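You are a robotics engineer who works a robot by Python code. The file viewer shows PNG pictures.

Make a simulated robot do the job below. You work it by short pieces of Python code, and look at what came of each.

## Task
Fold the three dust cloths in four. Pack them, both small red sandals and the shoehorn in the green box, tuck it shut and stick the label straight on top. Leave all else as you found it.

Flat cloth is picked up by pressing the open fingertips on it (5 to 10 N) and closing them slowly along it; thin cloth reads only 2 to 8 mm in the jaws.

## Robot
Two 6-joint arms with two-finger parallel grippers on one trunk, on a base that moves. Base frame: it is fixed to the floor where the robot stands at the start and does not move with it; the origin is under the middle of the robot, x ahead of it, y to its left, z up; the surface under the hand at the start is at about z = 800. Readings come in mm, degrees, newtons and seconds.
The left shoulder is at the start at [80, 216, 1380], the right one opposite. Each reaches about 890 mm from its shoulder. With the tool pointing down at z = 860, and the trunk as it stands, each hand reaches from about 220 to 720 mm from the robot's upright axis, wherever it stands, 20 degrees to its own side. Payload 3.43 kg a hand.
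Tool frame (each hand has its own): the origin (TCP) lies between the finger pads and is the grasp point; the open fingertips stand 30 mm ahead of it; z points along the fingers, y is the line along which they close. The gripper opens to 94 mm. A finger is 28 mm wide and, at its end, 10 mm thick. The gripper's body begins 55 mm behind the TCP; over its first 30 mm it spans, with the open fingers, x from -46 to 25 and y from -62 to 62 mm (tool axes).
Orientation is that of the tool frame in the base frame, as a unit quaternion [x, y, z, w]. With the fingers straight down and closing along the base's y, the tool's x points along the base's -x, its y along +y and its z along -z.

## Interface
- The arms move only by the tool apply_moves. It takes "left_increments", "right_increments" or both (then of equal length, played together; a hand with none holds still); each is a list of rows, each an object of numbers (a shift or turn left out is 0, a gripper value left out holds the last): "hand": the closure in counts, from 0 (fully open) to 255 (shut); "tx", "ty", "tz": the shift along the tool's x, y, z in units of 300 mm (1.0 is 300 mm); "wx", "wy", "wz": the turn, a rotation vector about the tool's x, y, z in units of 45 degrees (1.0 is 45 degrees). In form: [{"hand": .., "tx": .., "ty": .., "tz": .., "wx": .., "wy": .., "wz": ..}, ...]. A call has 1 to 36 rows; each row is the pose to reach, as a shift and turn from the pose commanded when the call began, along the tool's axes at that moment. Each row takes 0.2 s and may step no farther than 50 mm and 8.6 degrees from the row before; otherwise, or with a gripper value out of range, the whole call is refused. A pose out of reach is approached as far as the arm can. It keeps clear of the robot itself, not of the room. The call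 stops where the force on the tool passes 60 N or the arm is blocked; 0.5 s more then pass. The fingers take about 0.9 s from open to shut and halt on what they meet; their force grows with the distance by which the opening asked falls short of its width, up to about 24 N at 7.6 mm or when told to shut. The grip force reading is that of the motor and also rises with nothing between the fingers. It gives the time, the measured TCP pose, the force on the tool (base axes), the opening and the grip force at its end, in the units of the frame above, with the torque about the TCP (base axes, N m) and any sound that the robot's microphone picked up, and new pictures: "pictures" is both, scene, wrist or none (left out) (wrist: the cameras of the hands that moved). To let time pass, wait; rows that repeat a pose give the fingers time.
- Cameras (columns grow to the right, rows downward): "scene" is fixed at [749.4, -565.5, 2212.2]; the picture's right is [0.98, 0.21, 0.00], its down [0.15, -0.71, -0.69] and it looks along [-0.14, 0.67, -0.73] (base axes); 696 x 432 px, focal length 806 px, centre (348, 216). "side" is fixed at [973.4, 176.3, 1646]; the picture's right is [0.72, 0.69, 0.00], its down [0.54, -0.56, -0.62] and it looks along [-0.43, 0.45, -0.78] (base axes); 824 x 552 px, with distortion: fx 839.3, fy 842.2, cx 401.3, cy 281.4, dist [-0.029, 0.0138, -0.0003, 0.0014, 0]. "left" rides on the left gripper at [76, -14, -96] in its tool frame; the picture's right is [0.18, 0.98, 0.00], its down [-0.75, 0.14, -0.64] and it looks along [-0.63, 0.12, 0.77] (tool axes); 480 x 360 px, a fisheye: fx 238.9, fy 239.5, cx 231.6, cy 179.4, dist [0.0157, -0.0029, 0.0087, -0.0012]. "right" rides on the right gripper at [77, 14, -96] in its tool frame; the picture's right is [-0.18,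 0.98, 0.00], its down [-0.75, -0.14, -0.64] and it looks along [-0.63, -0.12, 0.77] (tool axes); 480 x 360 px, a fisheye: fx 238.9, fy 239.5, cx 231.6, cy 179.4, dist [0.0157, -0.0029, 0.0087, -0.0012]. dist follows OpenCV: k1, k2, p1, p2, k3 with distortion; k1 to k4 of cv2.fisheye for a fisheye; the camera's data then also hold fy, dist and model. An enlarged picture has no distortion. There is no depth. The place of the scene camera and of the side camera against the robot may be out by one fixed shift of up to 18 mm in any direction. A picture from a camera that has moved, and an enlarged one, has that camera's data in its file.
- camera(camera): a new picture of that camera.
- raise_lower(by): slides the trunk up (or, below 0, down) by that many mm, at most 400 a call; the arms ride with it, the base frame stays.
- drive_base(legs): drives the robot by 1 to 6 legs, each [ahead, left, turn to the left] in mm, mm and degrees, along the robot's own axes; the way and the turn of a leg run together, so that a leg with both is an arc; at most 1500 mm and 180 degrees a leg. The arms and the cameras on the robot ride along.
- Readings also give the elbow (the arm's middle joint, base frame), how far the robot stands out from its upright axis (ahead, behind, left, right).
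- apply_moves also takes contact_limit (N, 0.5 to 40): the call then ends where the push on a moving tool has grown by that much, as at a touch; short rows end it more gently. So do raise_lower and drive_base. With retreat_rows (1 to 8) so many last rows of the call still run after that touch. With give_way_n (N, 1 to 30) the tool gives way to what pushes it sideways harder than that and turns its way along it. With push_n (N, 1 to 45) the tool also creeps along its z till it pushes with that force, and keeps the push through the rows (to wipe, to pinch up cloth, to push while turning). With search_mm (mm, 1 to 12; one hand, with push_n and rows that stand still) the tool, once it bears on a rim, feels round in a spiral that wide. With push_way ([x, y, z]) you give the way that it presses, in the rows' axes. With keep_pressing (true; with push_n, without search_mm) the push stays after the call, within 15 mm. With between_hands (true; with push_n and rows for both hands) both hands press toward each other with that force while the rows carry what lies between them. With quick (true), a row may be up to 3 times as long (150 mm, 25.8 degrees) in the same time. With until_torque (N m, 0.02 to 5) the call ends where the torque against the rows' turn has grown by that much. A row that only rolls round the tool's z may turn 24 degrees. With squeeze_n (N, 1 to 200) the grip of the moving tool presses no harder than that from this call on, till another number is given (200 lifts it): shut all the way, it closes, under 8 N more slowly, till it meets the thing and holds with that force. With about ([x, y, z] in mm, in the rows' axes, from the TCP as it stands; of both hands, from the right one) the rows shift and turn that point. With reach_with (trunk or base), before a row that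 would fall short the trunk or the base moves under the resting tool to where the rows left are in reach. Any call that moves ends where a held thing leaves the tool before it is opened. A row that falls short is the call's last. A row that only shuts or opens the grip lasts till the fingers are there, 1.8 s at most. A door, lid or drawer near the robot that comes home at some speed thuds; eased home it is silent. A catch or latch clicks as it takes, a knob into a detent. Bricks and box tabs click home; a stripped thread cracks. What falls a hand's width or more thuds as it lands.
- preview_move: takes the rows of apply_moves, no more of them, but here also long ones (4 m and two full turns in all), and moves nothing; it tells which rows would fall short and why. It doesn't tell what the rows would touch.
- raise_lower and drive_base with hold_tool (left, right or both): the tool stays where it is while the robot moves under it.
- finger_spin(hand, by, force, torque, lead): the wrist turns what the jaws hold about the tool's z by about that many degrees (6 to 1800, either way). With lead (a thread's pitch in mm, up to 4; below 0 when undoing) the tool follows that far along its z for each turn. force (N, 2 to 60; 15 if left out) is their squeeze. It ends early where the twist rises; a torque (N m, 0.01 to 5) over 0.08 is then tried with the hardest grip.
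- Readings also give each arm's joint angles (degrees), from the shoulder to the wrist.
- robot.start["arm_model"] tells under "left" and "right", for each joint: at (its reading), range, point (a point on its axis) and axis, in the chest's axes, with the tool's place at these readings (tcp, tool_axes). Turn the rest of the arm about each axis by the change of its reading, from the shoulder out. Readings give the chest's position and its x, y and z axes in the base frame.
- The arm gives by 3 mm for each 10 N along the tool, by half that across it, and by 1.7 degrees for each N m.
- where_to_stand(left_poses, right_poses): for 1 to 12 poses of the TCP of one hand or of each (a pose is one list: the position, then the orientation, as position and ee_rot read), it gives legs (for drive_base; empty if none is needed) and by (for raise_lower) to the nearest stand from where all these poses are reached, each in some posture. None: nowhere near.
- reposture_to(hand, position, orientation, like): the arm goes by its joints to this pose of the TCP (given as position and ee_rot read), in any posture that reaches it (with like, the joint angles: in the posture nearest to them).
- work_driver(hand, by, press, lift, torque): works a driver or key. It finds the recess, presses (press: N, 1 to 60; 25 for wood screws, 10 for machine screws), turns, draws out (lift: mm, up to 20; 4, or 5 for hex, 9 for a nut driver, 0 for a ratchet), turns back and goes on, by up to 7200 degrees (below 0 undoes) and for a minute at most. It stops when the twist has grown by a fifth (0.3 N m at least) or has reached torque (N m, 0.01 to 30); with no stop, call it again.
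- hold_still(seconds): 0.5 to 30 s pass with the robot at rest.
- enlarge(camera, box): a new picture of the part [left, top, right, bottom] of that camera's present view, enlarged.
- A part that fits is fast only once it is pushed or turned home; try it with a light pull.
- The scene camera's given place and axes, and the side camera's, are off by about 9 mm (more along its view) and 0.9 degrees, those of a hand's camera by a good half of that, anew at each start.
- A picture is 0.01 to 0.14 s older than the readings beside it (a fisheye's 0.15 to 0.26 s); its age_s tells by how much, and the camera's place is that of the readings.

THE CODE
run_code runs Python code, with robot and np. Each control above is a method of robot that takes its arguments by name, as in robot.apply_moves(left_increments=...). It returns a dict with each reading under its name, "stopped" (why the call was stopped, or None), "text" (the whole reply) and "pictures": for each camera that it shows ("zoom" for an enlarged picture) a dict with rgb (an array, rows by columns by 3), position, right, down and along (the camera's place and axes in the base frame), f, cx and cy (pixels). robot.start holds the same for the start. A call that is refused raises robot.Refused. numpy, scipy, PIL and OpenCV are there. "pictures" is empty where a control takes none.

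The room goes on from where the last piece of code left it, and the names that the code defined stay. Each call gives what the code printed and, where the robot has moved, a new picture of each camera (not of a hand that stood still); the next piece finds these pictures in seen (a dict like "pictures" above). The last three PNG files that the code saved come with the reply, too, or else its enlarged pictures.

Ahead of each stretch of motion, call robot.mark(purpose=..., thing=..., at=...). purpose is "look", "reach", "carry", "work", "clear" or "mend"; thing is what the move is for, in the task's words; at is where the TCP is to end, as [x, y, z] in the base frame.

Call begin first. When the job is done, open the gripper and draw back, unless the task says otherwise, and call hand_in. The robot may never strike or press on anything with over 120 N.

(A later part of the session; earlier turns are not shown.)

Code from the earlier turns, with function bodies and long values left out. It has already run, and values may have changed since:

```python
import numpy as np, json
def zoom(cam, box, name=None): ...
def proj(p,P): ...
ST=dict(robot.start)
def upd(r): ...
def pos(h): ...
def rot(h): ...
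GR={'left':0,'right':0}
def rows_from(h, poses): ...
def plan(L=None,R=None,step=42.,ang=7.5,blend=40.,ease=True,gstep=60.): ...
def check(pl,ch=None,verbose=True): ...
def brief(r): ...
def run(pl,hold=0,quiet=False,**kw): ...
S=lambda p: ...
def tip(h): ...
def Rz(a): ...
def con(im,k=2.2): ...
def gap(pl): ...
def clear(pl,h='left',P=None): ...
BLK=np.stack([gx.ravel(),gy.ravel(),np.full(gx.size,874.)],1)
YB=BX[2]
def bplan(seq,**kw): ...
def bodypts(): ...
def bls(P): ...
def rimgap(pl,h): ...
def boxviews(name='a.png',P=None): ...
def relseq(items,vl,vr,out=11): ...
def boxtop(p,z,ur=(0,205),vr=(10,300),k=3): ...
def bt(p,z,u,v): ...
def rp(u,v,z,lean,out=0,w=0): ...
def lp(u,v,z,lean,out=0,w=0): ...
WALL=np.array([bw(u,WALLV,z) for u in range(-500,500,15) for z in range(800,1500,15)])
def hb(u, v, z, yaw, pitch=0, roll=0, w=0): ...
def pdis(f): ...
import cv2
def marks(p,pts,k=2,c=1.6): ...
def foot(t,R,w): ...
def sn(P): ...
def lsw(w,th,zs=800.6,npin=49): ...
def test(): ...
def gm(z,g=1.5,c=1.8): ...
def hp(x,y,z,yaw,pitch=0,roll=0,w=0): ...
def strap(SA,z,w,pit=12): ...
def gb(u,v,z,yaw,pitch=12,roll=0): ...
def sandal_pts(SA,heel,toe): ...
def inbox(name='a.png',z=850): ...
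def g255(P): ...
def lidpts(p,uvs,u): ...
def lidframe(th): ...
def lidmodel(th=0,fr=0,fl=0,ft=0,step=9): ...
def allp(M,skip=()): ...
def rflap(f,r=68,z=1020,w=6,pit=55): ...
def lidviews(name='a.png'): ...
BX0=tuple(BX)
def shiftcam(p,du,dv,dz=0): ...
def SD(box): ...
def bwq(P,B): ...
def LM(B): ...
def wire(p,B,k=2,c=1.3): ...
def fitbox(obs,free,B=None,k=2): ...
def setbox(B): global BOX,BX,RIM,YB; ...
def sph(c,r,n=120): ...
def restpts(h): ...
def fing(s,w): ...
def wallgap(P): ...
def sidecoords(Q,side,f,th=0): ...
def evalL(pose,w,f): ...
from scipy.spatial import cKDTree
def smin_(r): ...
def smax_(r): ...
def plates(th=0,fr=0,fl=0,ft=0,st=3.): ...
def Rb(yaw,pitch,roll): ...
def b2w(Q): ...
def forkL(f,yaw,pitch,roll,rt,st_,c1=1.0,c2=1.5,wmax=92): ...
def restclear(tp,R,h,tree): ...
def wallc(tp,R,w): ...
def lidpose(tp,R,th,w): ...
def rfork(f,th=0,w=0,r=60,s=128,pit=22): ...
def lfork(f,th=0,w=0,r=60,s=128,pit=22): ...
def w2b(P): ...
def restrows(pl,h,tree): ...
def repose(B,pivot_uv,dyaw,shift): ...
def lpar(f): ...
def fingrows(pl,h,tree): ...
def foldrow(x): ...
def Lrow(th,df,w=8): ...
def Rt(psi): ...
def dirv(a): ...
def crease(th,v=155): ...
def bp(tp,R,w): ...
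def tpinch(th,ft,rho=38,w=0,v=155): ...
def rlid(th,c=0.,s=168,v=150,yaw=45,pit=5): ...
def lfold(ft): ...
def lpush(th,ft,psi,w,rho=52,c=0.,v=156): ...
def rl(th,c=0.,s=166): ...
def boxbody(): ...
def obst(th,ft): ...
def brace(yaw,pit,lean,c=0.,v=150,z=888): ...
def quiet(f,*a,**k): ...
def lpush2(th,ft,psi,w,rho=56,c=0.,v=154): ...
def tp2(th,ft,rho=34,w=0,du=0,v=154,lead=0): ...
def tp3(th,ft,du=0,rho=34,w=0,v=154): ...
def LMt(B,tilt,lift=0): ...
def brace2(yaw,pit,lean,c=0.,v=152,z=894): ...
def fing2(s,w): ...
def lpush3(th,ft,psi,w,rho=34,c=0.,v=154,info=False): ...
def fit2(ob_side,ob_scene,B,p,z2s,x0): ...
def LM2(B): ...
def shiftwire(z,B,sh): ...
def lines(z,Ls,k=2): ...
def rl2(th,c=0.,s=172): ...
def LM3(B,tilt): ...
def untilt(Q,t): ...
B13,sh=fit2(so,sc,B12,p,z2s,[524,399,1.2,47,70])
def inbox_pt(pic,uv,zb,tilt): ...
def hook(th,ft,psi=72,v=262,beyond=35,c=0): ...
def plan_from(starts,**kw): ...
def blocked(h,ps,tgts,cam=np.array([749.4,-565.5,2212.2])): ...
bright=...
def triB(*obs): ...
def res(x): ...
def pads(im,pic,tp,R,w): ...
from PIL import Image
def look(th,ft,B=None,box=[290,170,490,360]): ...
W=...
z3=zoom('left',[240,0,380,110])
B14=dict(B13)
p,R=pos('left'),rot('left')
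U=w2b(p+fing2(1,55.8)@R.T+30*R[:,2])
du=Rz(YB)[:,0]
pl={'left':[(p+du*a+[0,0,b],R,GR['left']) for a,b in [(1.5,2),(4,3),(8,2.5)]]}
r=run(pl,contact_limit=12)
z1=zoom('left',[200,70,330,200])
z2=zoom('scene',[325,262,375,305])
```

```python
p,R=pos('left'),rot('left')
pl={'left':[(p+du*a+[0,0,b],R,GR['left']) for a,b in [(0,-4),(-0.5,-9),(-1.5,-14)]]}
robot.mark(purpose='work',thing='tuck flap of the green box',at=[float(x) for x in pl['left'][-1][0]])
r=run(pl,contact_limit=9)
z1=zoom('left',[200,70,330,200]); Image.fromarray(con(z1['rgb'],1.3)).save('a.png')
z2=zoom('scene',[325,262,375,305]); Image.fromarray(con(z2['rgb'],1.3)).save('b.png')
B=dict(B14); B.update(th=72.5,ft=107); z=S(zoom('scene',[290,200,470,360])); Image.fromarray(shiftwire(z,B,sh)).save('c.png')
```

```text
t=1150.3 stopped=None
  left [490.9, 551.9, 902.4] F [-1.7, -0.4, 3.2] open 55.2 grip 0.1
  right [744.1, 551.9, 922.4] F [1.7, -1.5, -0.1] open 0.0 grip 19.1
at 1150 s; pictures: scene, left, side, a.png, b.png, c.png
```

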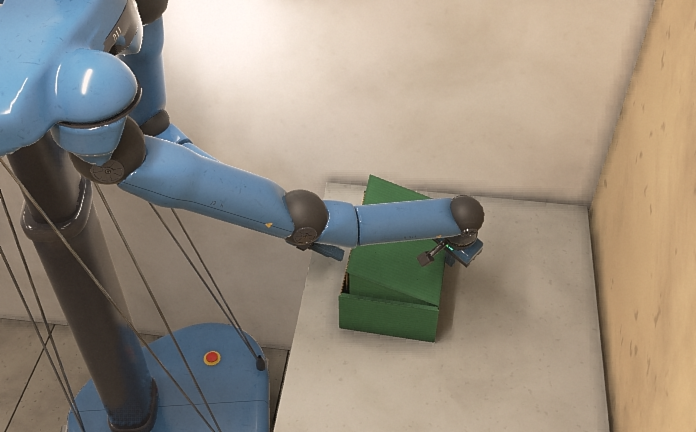

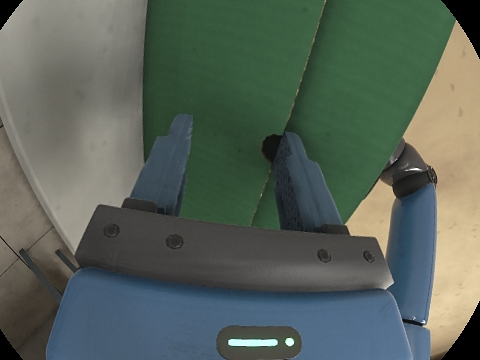

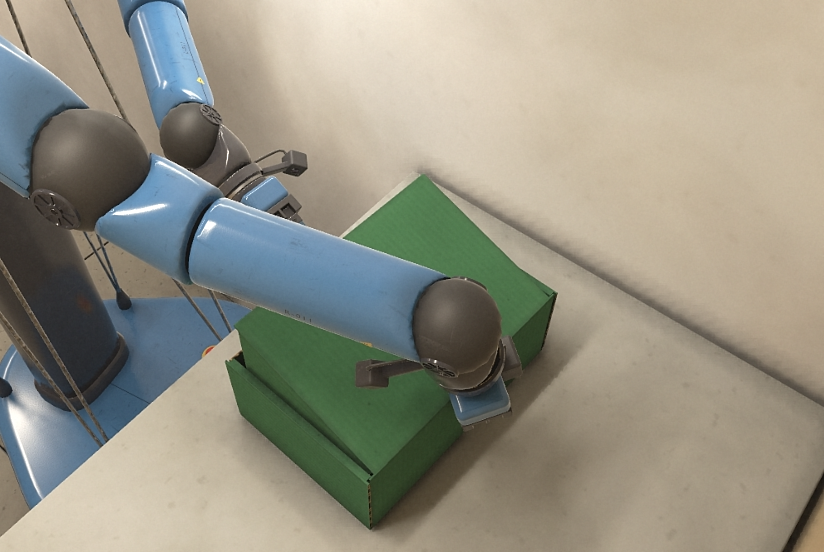

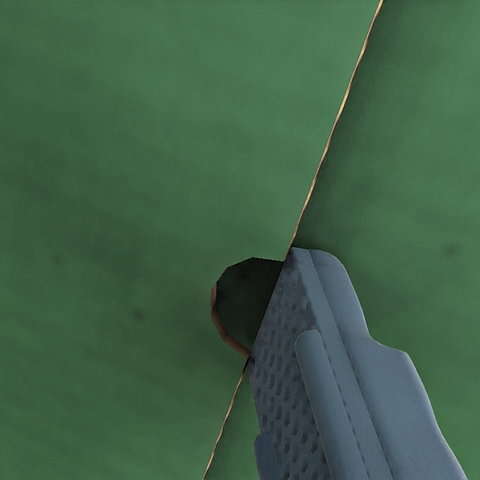

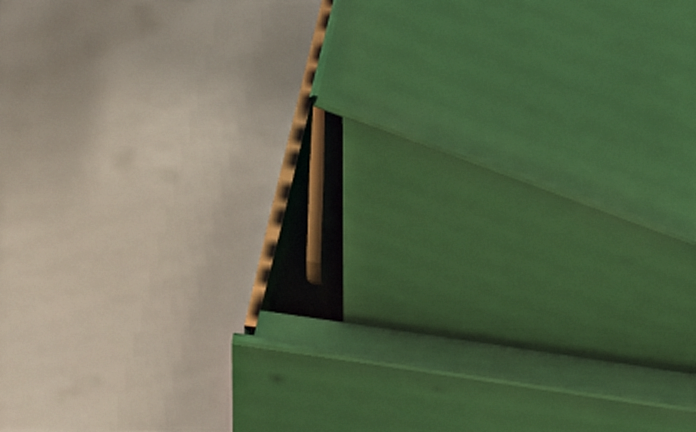

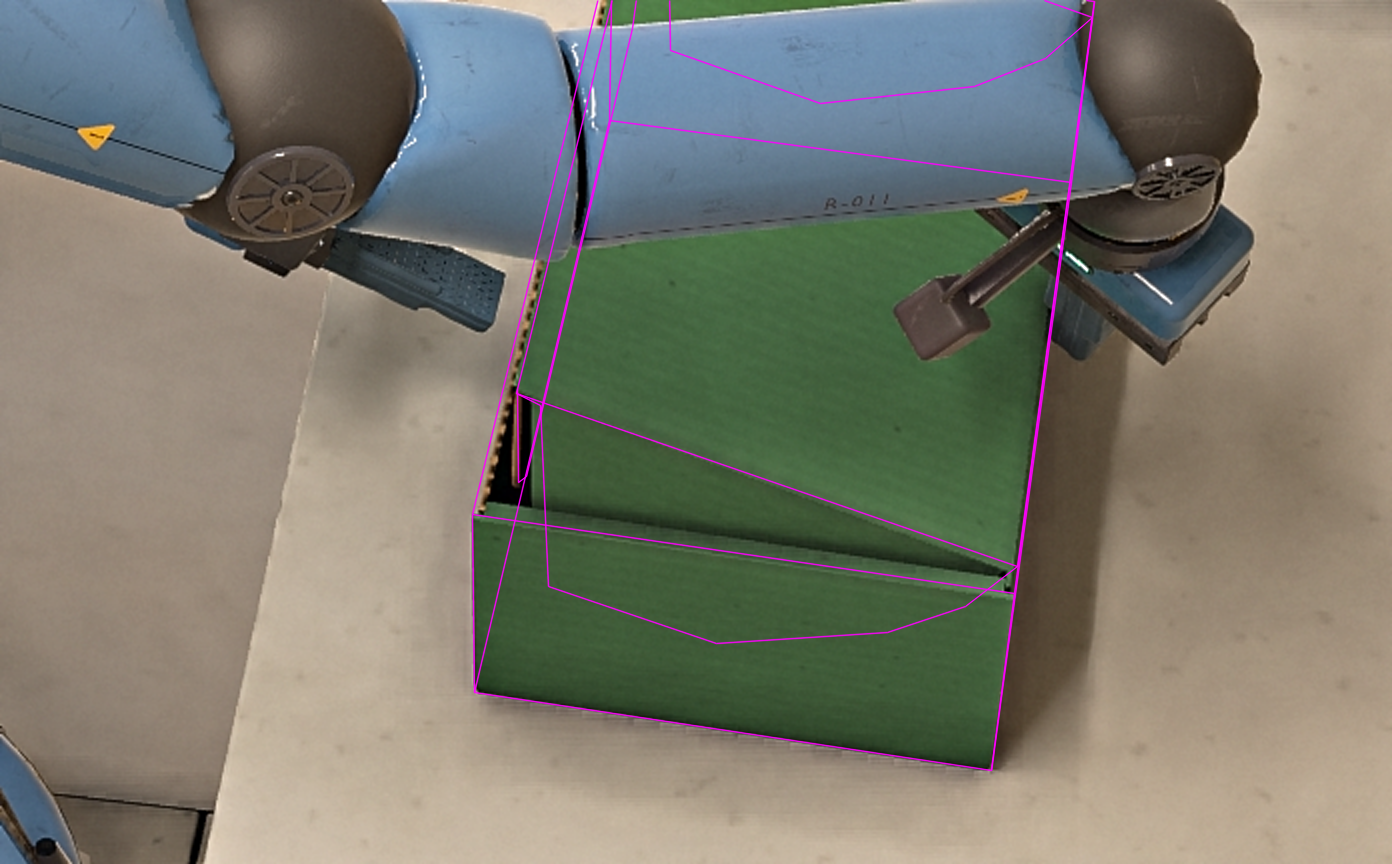

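```python
B14.update(th=72.5,ft=106); setbox(B14)
O=obst(72.5,106); T=cKDTree(O)
t0=w2b(tip('right'))[0]; print(t0)
_,R1=brace2(60,24,11); _,R2=brace2(56,22,6); _,R3=brace2(50,16,2)
W=[bp(t0+[17,-8,0],R1,0),bp(t0+[16,-8,42],R2,0),bp(np.array([165,152,975.]),R3,0),bp(np.array([70,155,992.]),Rb(45,12,0),0),rl2(72.5,c=6)]
pl=plan(R=W,step=32,blend=10)
print([w2b(p+30*R[:,2])[0].round().tolist() for p,R,g in pl['right']])
print(fingrows(pl,'right',T),restrows(pl,'right',T)); ok=check(pl); gap(pl)
# fine check along the first stretch
plf=plan(R=W,step=4,ang=1,blend=10); print(fingrows(plf,'right',T))
print(robot.preview_move(right_increments=rows_from('right',pl['right']))['text'][:200])
for th in (72.5,80,86,90.5):
    P=rl2(th); print(th,w2b(P[0]+30*P[1][:,2])[0].round()); gap({'right':[P]})
```

```text
[218.41 157.14 894.05]
[[232.0, 151.0, 895.0], [235.0, 149.0, 925.0], [216.0, 150.0, 946.0], [189.0, 151.0, 962.0], [161.0, 152.0, 975.0], [130.0, 153.0, 981.0], [99.0, 154.0, 987.0], [68.0, 155.0, 988.0], [58.0, 155.0, 976.0]]
[ 4. 16. 25. 32. 37. 33. 29. 21.  6.] [48. 72. 85. 91. 96. 92. 90. 91. 79.]
right 9 rows; worst ik err 0.0 
   qmin [ -23.3    18.95    0.     40.29    1.58 -110.49  -38.96] qmax [ -7.17  45.4    0.   102.08  18.98 -77.74  -6.53] 
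   qend [ -23.3    18.95    0.    102.08    1.58 -109.14   -6.53]
least gap between arms 77 (parts 4,4) at row 8
[-1. -0.  1.  4.  6.  9. 11. 14. 15. 15. 15. 16. 18. 19. 21. 22. 23. 24. 24. 25. 26. 27. 28. 28. 29. 30. 31. 31. 32. 33. 34. 35. 35. 36. 37. 37. 36. 36. 36.
 35. 35. 34. 34. 33. 33. 32. 32. 31. 31. 30. 30. 29. 29. 28. 28. 27. 27. 26. 25. 22. 19. 15. 12.  8.  6.]
every row is in reach
72.5 [ 56. 155. 970.]
least gap between arms 72 (parts 4,4) at row 0
80 [ 50. 155. 948.]
least gap between arms 52 (parts 4,4) at row 0
86 [ 45. 155. 931.]
least gap between arms 37 (parts 7,7) at row 0
90.5 [ 40. 155. 917.]
least gap between arms 26 (parts 7,7) at row 0
at 1150 s; pictures: scene, side
```

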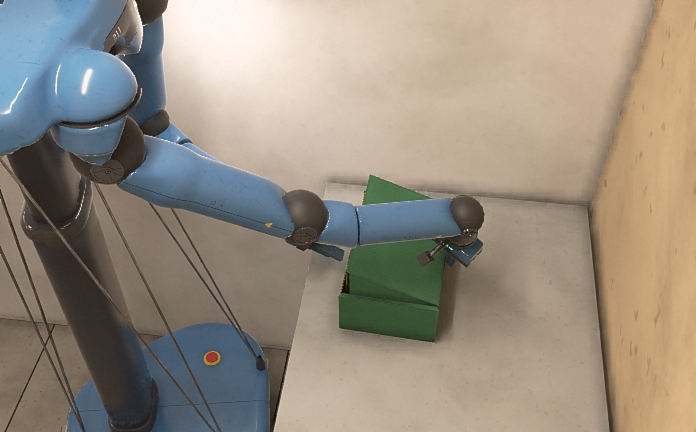

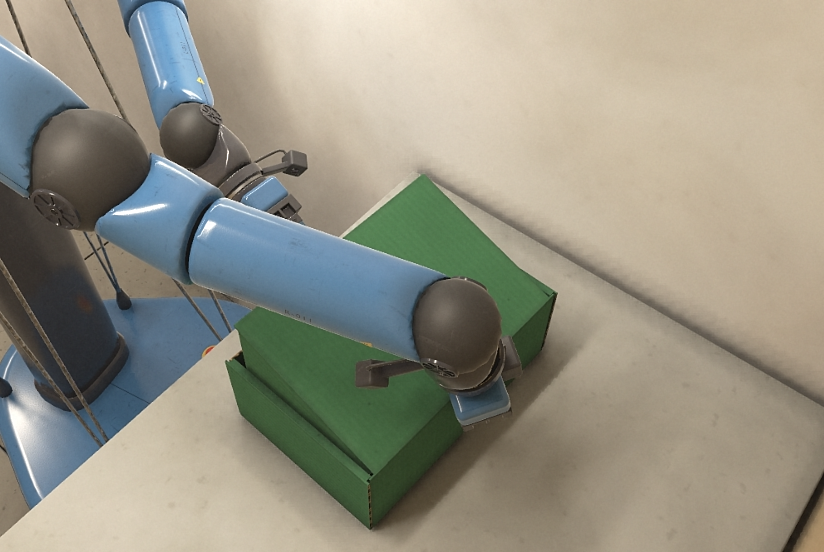

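```python
Rn=Rz(-YB)@rot('right')
W0=[bp(t0+[16,-12,0],Rn,0)]
pl=plan(R=W0,step=20); print(fingrows(pl,'right',T)); assert check(pl)
robot.mark(purpose='clear',thing='back wall of the green box (brace)',at=[float(x) for x in W0[-1][0]])
r=run(pl); t1=w2b(tip('right'))[0]; print(t1,ST['right_joint angles'])
W=[bp(t1+[2,0,38],R1,0),bp(np.array([185,150,972.]),R3,0),bp(np.array([72,155,994.]),Rb(45,12,0),0),rl2(72.5,c=6)]
pl=plan(R=W,step=30,blend=14)
fr_=fingrows(pl,'right',T); print([w2b(p+30*R[:,2])[0].round().tolist() for p,R,g in pl['right']],fr_,restrows(pl,'right',T)); ok=check(pl); g_=gap(pl)
assert ok and g_>40 and fr_[:-1].min()>=11 and t1[0]>t0[0]+13
robot.mark(purpose='reach',thing='lid of the green box',at=[float(x) for x in W[-1][0]])
r=run(pl)
z=S(zoom('scene',[290,200,470,360])); Image.fromarray(shiftwire(z,B14,sh)).save('c.png')
```

```text
[0. 8.]
right 2 rows; worst ik err 0.0 
   qmin [ -7.4   48.79   0.    28.99  18.85 -78.27 -40.02] qmax [ -6.6   51.25   0.    33.84  19.07 -76.26 -38.46] 
   qend [ -6.6   51.25   0.    28.99  19.07 -76.26 -40.02]
t=1151.2 stopped=None
  left [490.9, 551.9, 902.4] F [-1.6, -0.4, 3.0] open 55.2 grip 0.3
  right [760.1, 539.9, 922.1] F [1.0, -0.4, 0.9] open 0.0 grip 18.9
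[234.16 144.82 893.75] [-6.6, 51.2, 0.0, 29.0, 19.1, -76.3, -40.1]
[[235.0, 145.0, 907.0], [232.0, 145.0, 933.0], [213.0, 147.0, 950.0], [193.0, 149.0, 965.0], [169.0, 151.0, 975.0], [143.0, 152.0, 980.0], [117.0, 153.0, 985.0], [91.0, 154.0, 990.0], [66.0, 155.0, 986.0], [58.0, 155.0, 976.0]] [15. 20. 28. 37. 39. 36. 33. 30. 19.  6.] [64. 83. 91. 97. 98. 95. 93. 93. 89. 79.]
right 10 rows; worst ik err 0.0 
   qmin [ -23.31   18.96    0.     38.45    1.58 -110.34  -38.69] qmax [ -6.55  47.6    0.   102.07  18.83 -80.32  -6.52] 
   qend [ -23.31   18.96    0.    102.07    1.58 -109.13   -6.52]
least gap between arms 77 (parts 4,4) at row 9
t=1153.5 stopped=None
  left [490.9, 551.9, 902.3] F [-2.2, -0.2, 3.3] open 55.2 grip 0.6
  right [577.7, 550.9, 1005.4] F [2.3, 1.0, 0.5] open 0.0 grip 18.9
at 1154 s; pictures: scene, right, side, c.png
```

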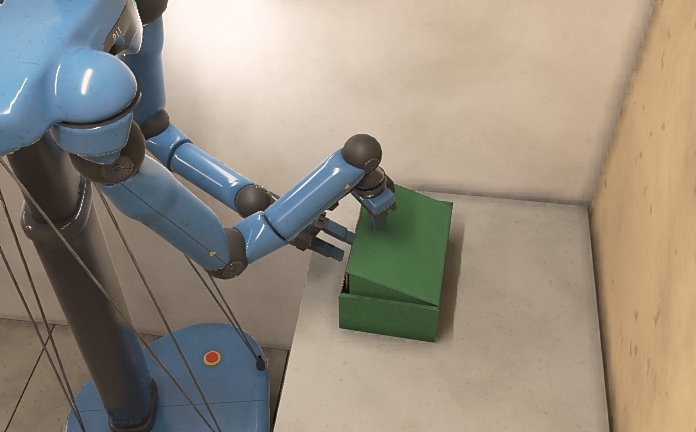

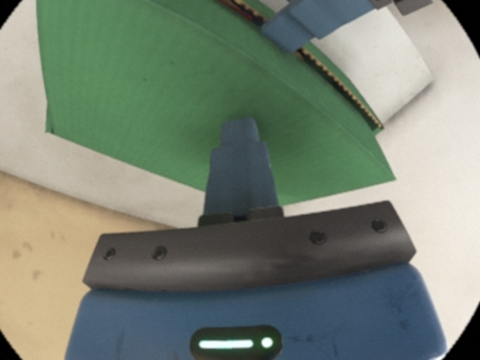

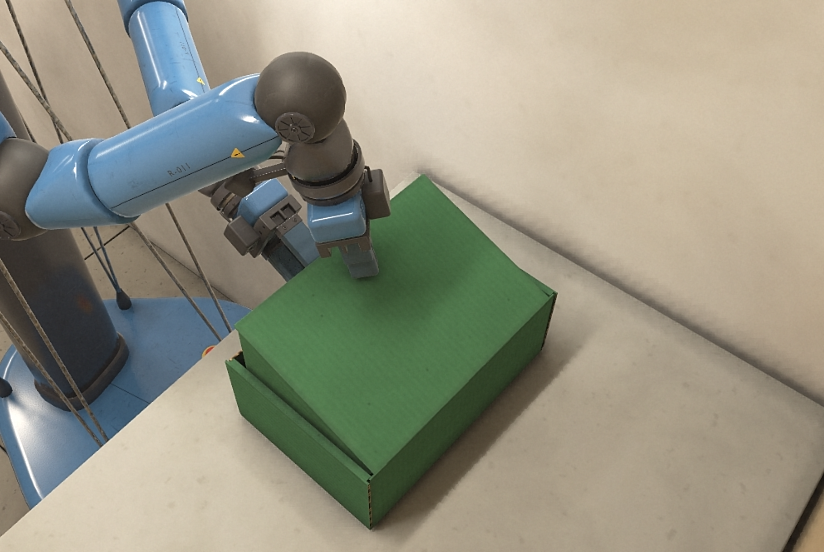

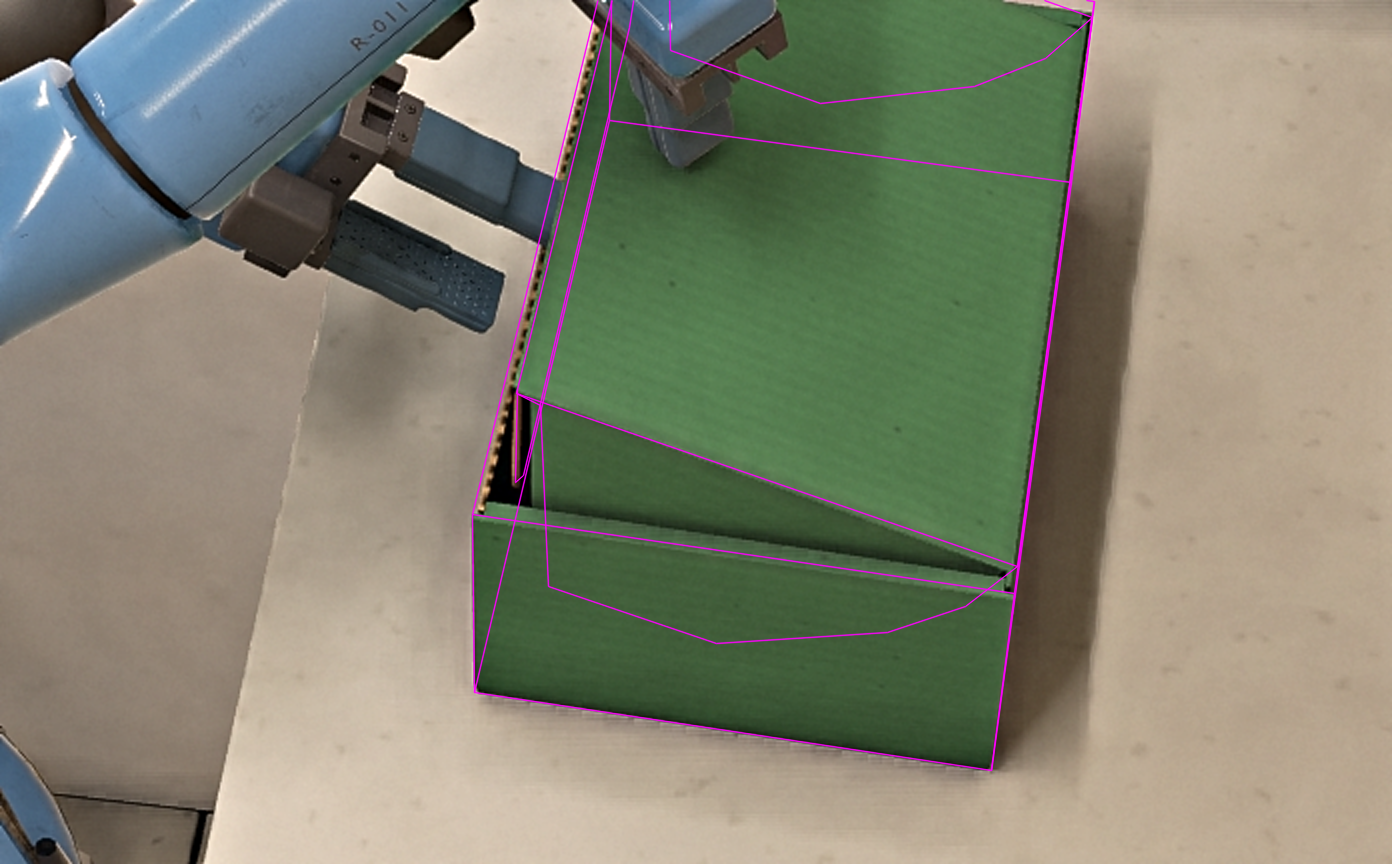

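```python
pL,RL=pos('left'),rot('left')
L=[(pL+du*a+[0,0,b],RL,GR['left']) for a,b in [(0,0),(-11,3),(-30,9),(-48,16),(-62,22)]]
Rr=[rl2(72.5,c=-1),rl2(75,0),rl2(80,0),rl2(85.5,0),rl2(90.3,0)]
pl=plan(L=L,R=Rr,step=12,blend=6); assert check(pl); assert gap(pl)>40; clear(pl,'left',WALL)
print([w2b(p+30*R[:,2])[0].round().tolist() for p,R,g in pl['right']])
robot.mark(purpose='work',thing='lid of the green box',at=[float(x) for x in Rr[-1][0]])
r=run(pl,contact_limit=14); print(r['text'][-400:])
B=dict(B14); B.update(th=90,ft=90); z,zl,zs=look(90,90,B,box=[290,200,470,360])
```

```text
left 8 rows; worst ik err 0.0 
   qmin [-50.4  -25.44   0.   104.19 -49.86 -43.4  -38.44] qmax [-41.95 -16.64   0.   114.32 -44.39 -36.29 -30.99] 
   qend [-50.4  -25.44   0.   114.32 -49.86 -43.4  -30.99]
right 8 rows; worst ik err 0.0 
   qmin [ -24.76   13.8     0.     98.48    1.22 -108.45   -6.51] qmax [ -23.4    18.47    0.    101.87    1.6  -100.35   -5.41] 
   qend [ -24.76   13.8     0.     98.48    1.22 -100.35   -5.41]
least gap between arms 66 (parts 4,6) at row 6
left arm to obstacle: 28 (part 0, row 7)
[[56.0, 155.0, 971.0], [54.0, 155.0, 964.0], [52.0, 155.0, 957.0], [50.0, 155.0, 950.0], [48.0, 155.0, 941.0], [45.0, 155.0, 932.0], [42.0, 155.0, 922.0], [40.0, 155.0, 918.0]]
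t=1156.8 stopped=None
  left [430.0, 551.3, 923.6] F [1.4, 1.0, -1.4] open 54.9 grip 0.1
  right [560.5, 552.0, 947.7] F [0.5, -0.7, 5.5] open 0.0 grip 18.8
nts allow a turn about the tool's z of: [140.0, -200.0]
right joints allow a turn about the tool's z of: [170.0, -160.0]
trunk travel left (down, up): [-736.0, 104.0]
robot x, y, heading: [70.4, 427.2, 15.7]
stands out: [540.0, 370.0, 380.0, 370.0]
chest position: [68.2, 427.7, 1404.2]
chest axes: [[0.9628, 0.2701, 0.0], [-0.2701, 0.9628, 0.0], [0.0, 0.0, 1.0]]
stops so far: 2, the hardest at 66 N
at 1157 s; pictures: scene, right, left, side, a.png, b.png, c.png
```

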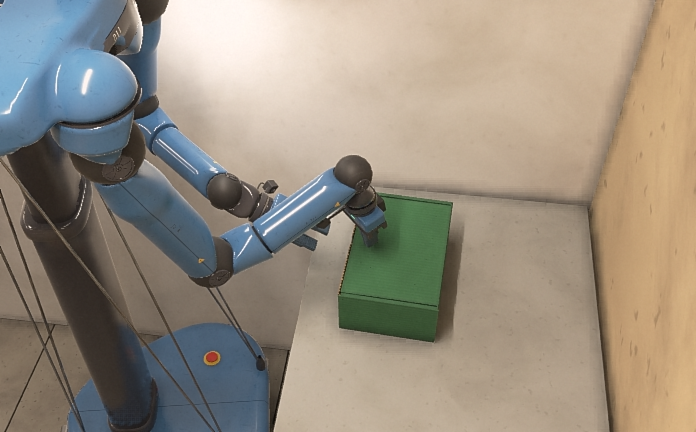

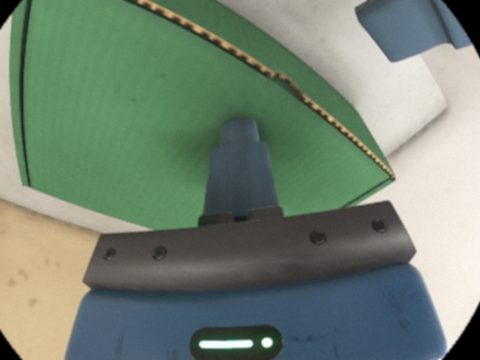

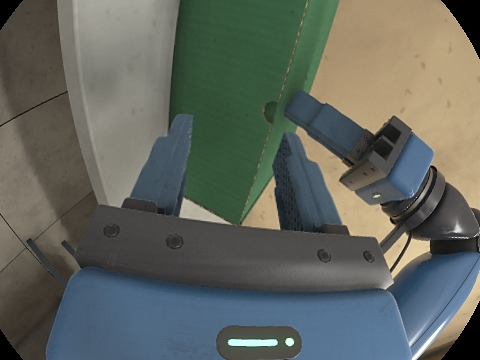

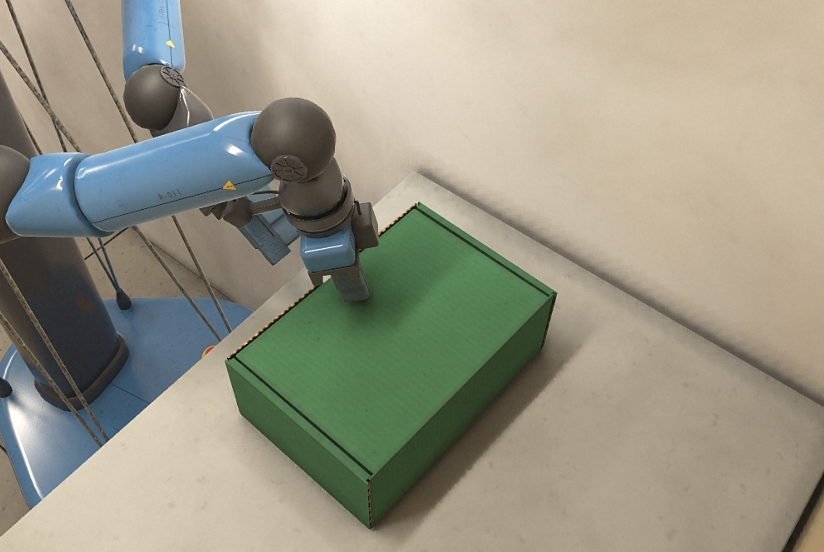

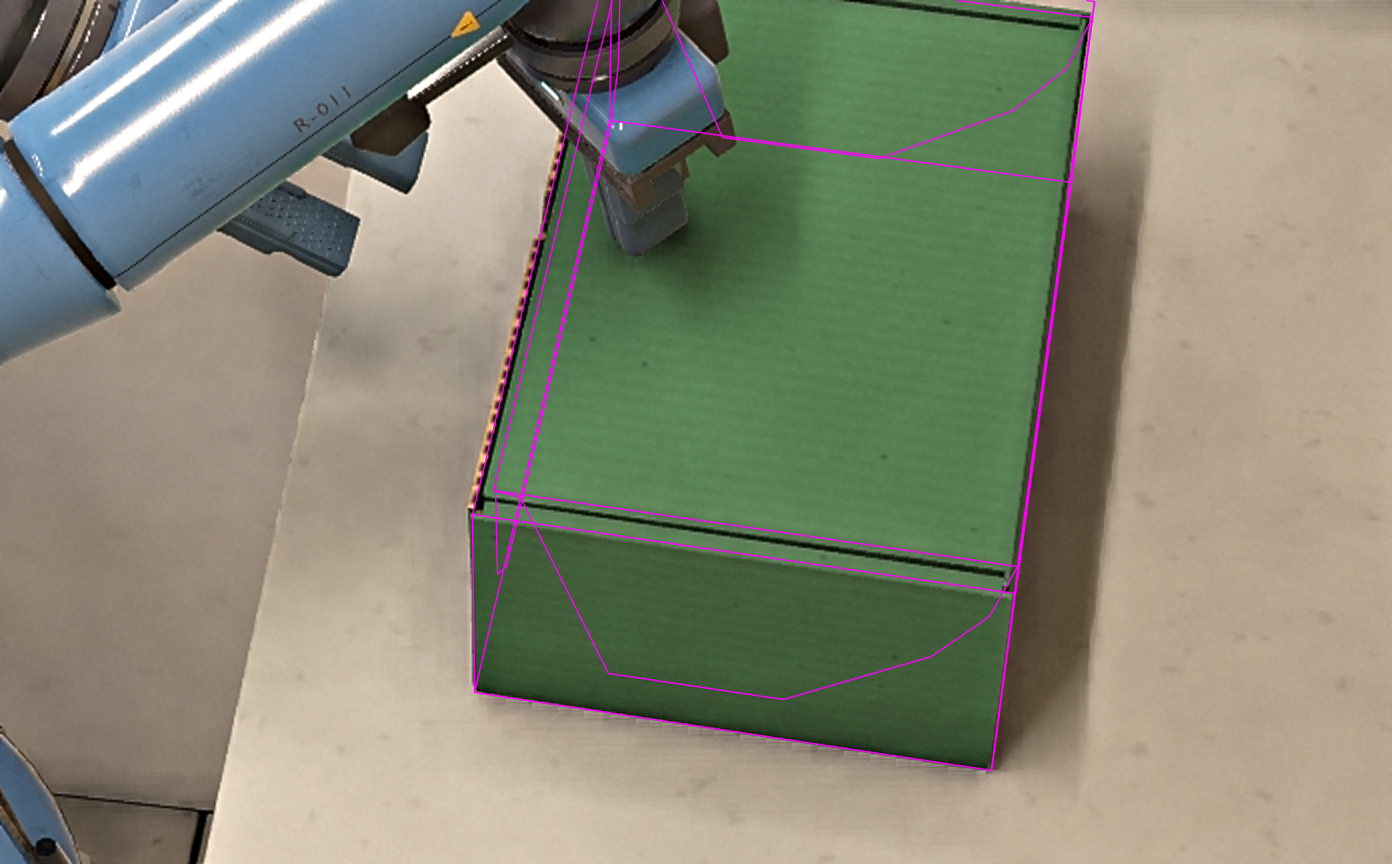

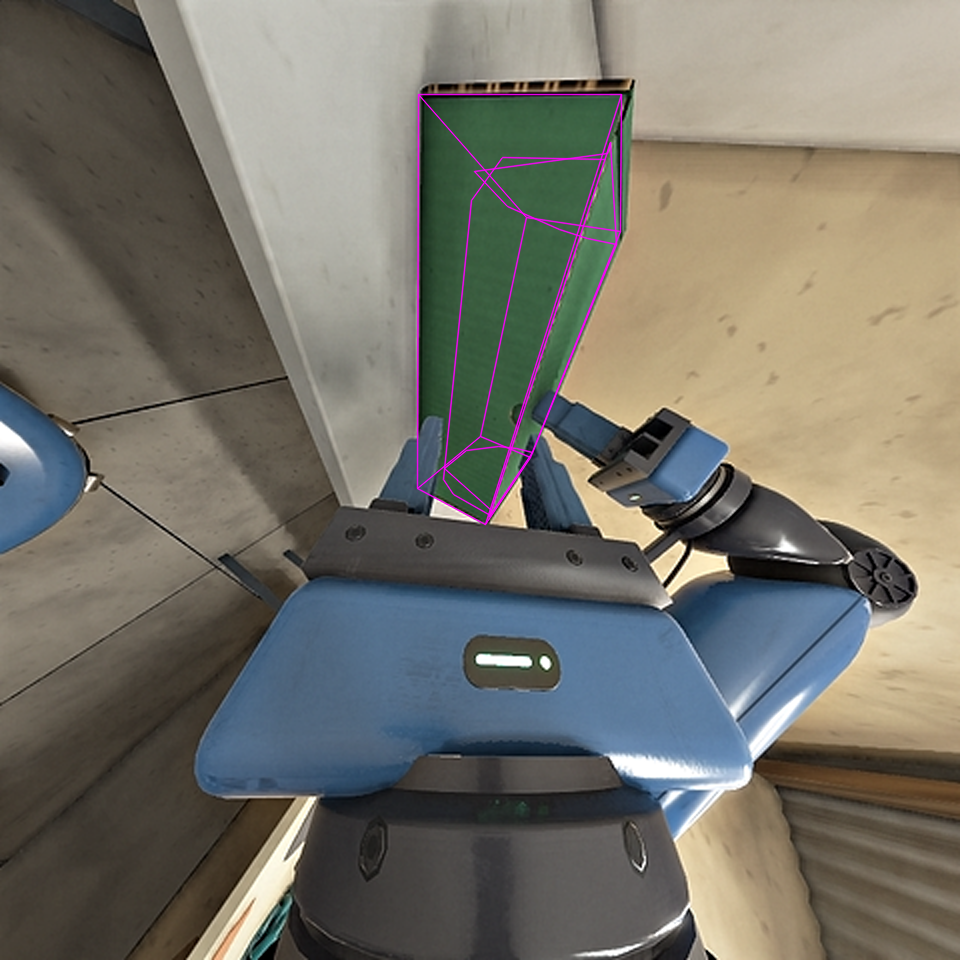

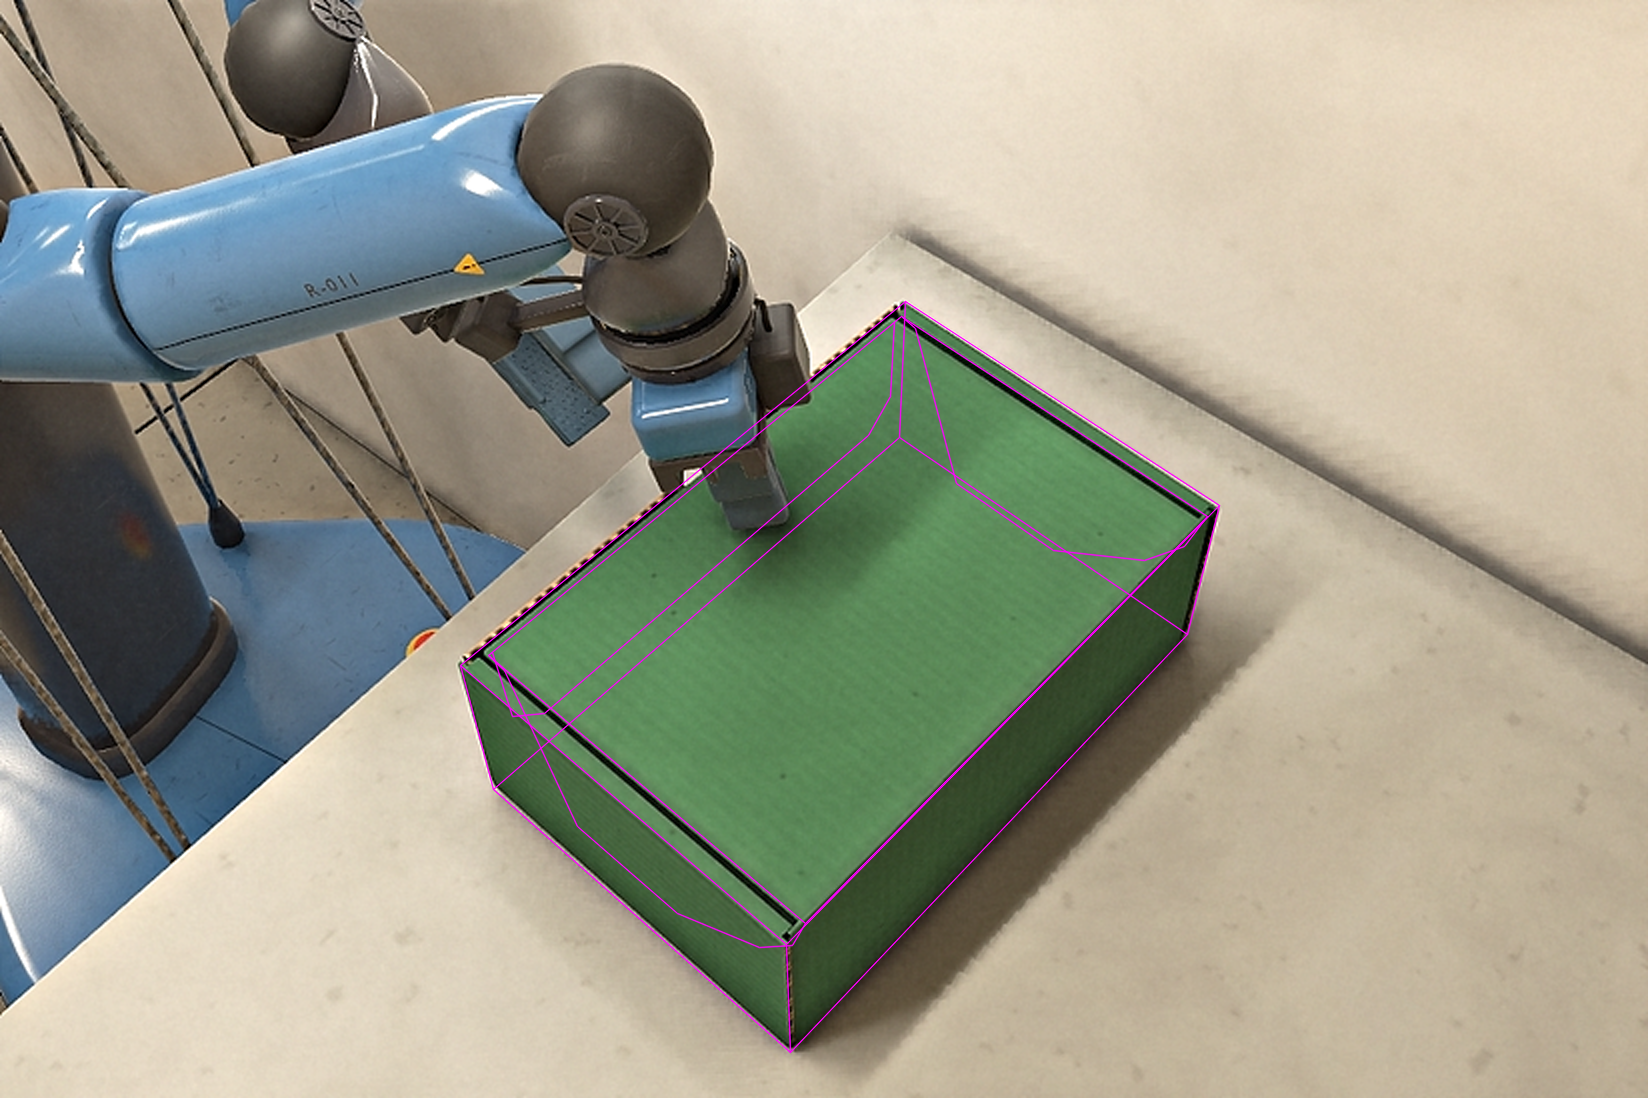

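```python
print(BX0)
pR,RR_=pos('right'),rot('right')
pl={'right':[(pR+[0,0,b],RR_,255) for b in (-1.5,-3)]}
robot.mark(purpose='work',thing='lid of the green box',at=[float(x) for x in pl['right'][-1][0]])
r=run(pl,hold=2,contact_limit=10)
z0=zoom('scene',[325,270,375,310]); Image.fromarray(con(z0['rgb'],1.3)).save('a.png')
pR=pos('right')
pl={'right':[(pR+[0,0,b],RR_,255) for b in (4,9,15)]}
robot.mark(purpose='clear',thing='lid of the green box',at=[float(x) for x in pl['right'][-1][0]])
r=run(pl)
z1=zoom('scene',[325,270,375,310]); Image.fromarray(con(z1['rgb'],1.3)).save('b.png')
r=upd(robot.hold_still(seconds=3)); brief(r)
z2=zoom('scene',[325,270,375,310]); Image.fromarray(con(z2['rgb'],1.3)).save('c.png')
```

```text
(np.float64(499.2239265819536), np.float64(428.3697735017713), np.float64(4.1683032358265155), np.float64(203.49848694036046), np.float64(306.0075510106821), np.float64(112.83756405989777))
t=1157.8 stopped=None
  left [429.9, 551.3, 923.4] F [1.4, 1.0, -1.3] open 54.9 grip 0.0
  right [560.6, 552.1, 944.4] F [1.7, -1.0, 3.7] open 0.0 grip 18.8
t=1158.7 stopped=None
  left [430.0, 551.3, 923.4] F [1.4, 1.1, -1.4] open 54.9 grip 0.1
  right [560.2, 551.8, 959.2] F [0.5, -0.7, -0.1] open 0.0 grip 19.2
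t=1161.7 stopped=None
  left [430.0, 551.3, 923.4] F [1.4, 0.9, -1.2] open 54.9 grip 0.1
  right [560.3, 551.8, 958.8] F [0.6, -0.9, 0.0] open 0.0 grip 19.3
at 1162 s; pictures: scene, right, side, a.png, b.png, c.png
```

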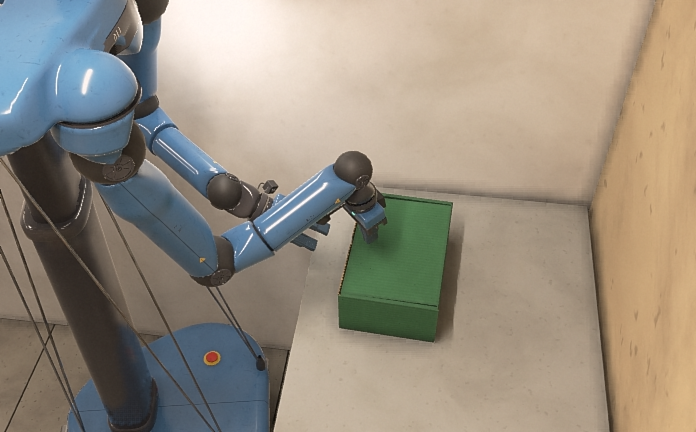

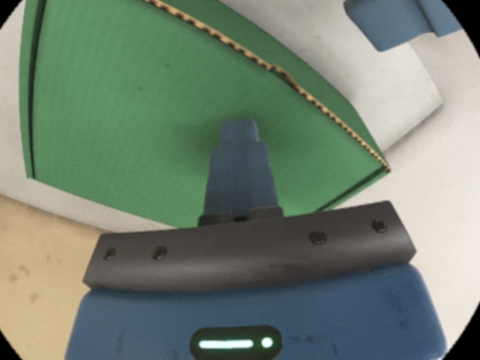

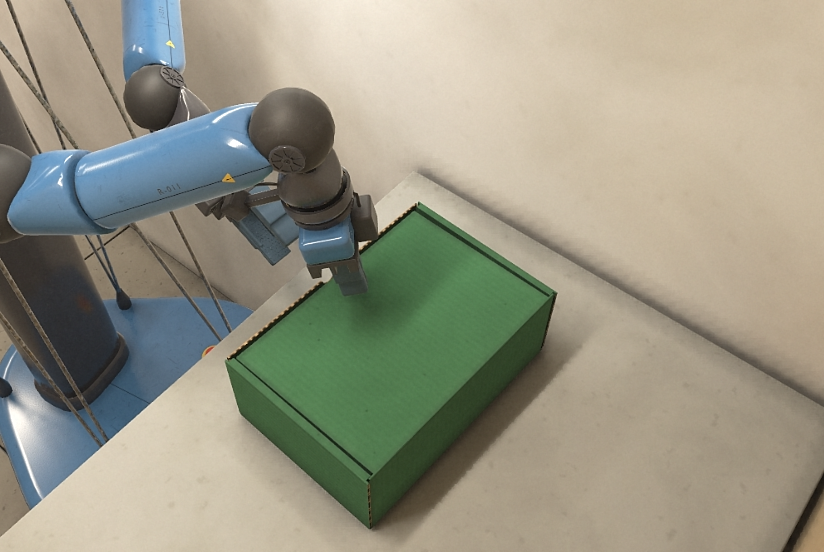

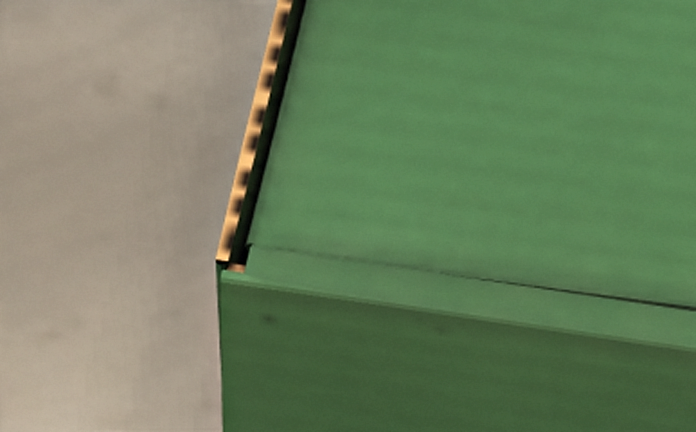

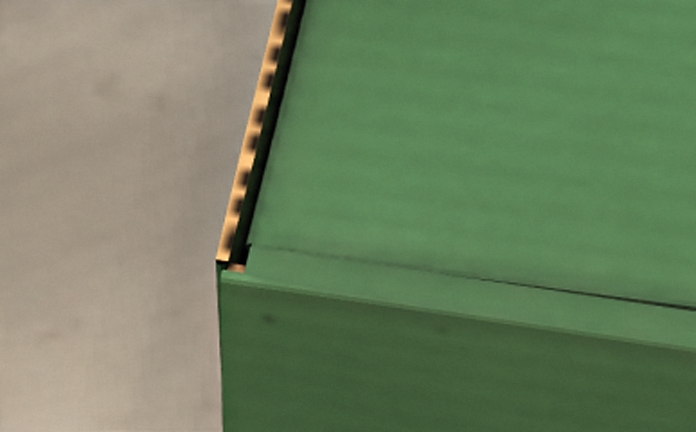

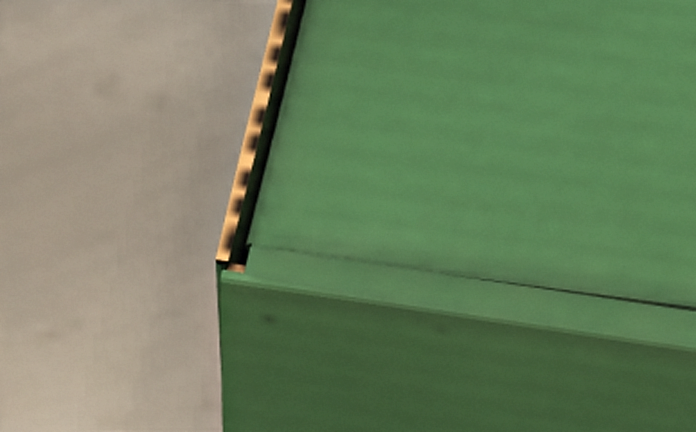

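```python
p=robot.camera(camera='scene')['pictures']['scene']; p=S(p)
for P in [(646,-236,874),(655,-163,874),(767,-174,874),(764,-252,874),(720,-210,800)]:
    print(P, proj(p,np.array(P,float)).round())
Image.fromarray(p['rgb']).save('a.png')
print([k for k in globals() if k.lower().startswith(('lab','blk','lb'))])
```

```text
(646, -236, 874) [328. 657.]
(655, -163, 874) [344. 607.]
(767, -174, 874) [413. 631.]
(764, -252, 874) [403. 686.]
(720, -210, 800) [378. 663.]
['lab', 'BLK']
at 1162 s; pictures: a.png
```

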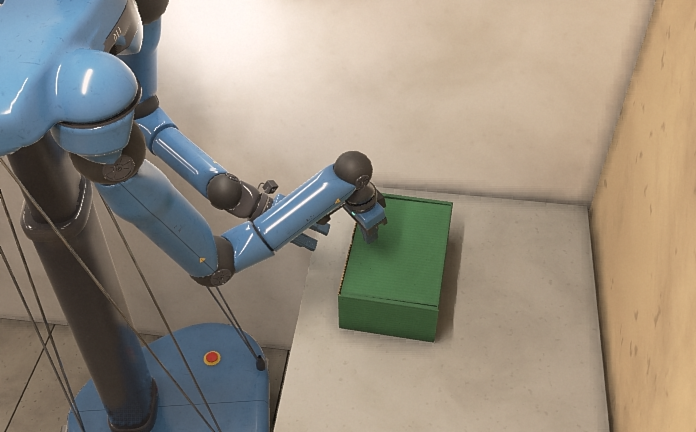

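```python
Lc=np.array([690,-205,872.])
cands=[]
def scan(name,o,d=0):
    if isinstance(o,dict):
        if 'rgb' in o and 'position' in o:
            try:
                v=Lc-np.array(o['position']); 
                if v@np.array(o['along'])>20:
                    uv=proj(o,Lc); H,Wd=o['rgb'].shape[:2]
                    if 0<uv[0]<Wd and 0<uv[1]<H: cands.append((name,o,uv,np.linalg.norm(v)))
            except Exception as e: pass
        elif d<3:
            for k,v in o.items(): scan(name+'.'+str(k),v,d+1)
    elif isinstance(o,(list,tuple)) and d<2 and len(o)<200:
        for i,v in enumerate(o): scan(name+'[%d]'%i,v,d+1)
for k,v in list(globals().items()):
    if k not in('cands',): scan(k,v)
scan('start',robot.start)
for n,o,uv,d in cands: print(n,np.round(o['position']),uv.round(),round(d),round(o['f']),o['rgb'].shape,o.get('model'))
print(BLK.min(0),BLK.max(0))
import os; print(os.getcwd(), len(os.listdir('.')), sorted(os.listdir('.'))[:10])
```

```text
seen.left [337. 626. 955.] [212. 299.] 907 239 (360, 480, 3) fisheye
P0.right [ 375.  103. 1008.] [ 91. 291.] 461 239 (360, 480, 3) fisheye
ST.pictures.right [ 375.  103. 1008.] [ 91. 291.] 461 239 (360, 480, 3) fisheye
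zc [ 450.  -56. 1134.] [ 98. 226.] 386 393 (480, 480, 3) None
A_R [ 450.  -56. 1134.] [149. 104.] 386 239 (360, 480, 3) fisheye
A_L [ 426.  246. 1105.] [ 24. 101.] 572 239 (360, 480, 3) fisheye
e4 [ 450.  -56. 1134.] [454. 462.] 386 256 (480, 480, 3) None
g1 [ 784.  322. 1214.] [357.  35.] 635 384 (480, 480, 3) None
w3 [ 814.   82. 1220.] [228.  73.] 468 166 (480, 480, 3) None
ZC [ 450.  -60. 1137.] [106. 219.] 386 393 (480, 480, 3) None
E2 [ 450.  -60. 1137.] [ 78. 378.] 386 280 (480, 480, 3) None
lab[0] [ 422.  246. 1108.] [27. 98.] 575 239 (360, 480, 3) fisheye
lab[1] [ 422.  246. 1108.] [239. 418.] 575 250 (480, 480, 3) None
Lf [ 783.  228. 1057.] [148. 260.] 480 239 (360, 480, 3) fisheye
zl [333. 628. 956.] [230. 298.] 910 112 (480, 480, 3) None
start.pictures.right [ 375.  103. 1008.] [ 91. 291.] 461 239 (360, 480, 3) fisheye
[ 646. -273.  874.] [ 790. -145.  874.]
/workdir/runs/start0 24 ['.link', '.mark', '.new', '.shown', 'a.png', 'b.png', 'c.png', 'hands.png', 'l.png', 'now.json']
at 1162 s; pictures: none, as the robot has not moved
```

```python
def crop(o,r=90,k=4):
    uv=proj(o,Lc); H,Wd=o['rgb'].shape[:2]; x0,y0=int(max(0,min(Wd-2*r,uv[0]-r))),int(max(0,min(H-2*r,uv[1]-r)))
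    return cv2.resize(o['rgb'][y0:y0+2*r,x0:x0+2*r],(600,600),interpolation=cv2.INTER_CUBIC)
D_={n:o for n,o,uv,d in cands}
im=np.vstack([np.hstack([crop(D_['zc'],110),crop(D_['w3'],50),crop(D_['Lf'],60)]),np.hstack([crop(D_['lab[1]'],60),crop(D_['P0.right'],70),crop(D_['A_R'],80)])])
Image.fromarray(im).save('a.png')
```

```text
at 1162 s; pictures: a.png
```

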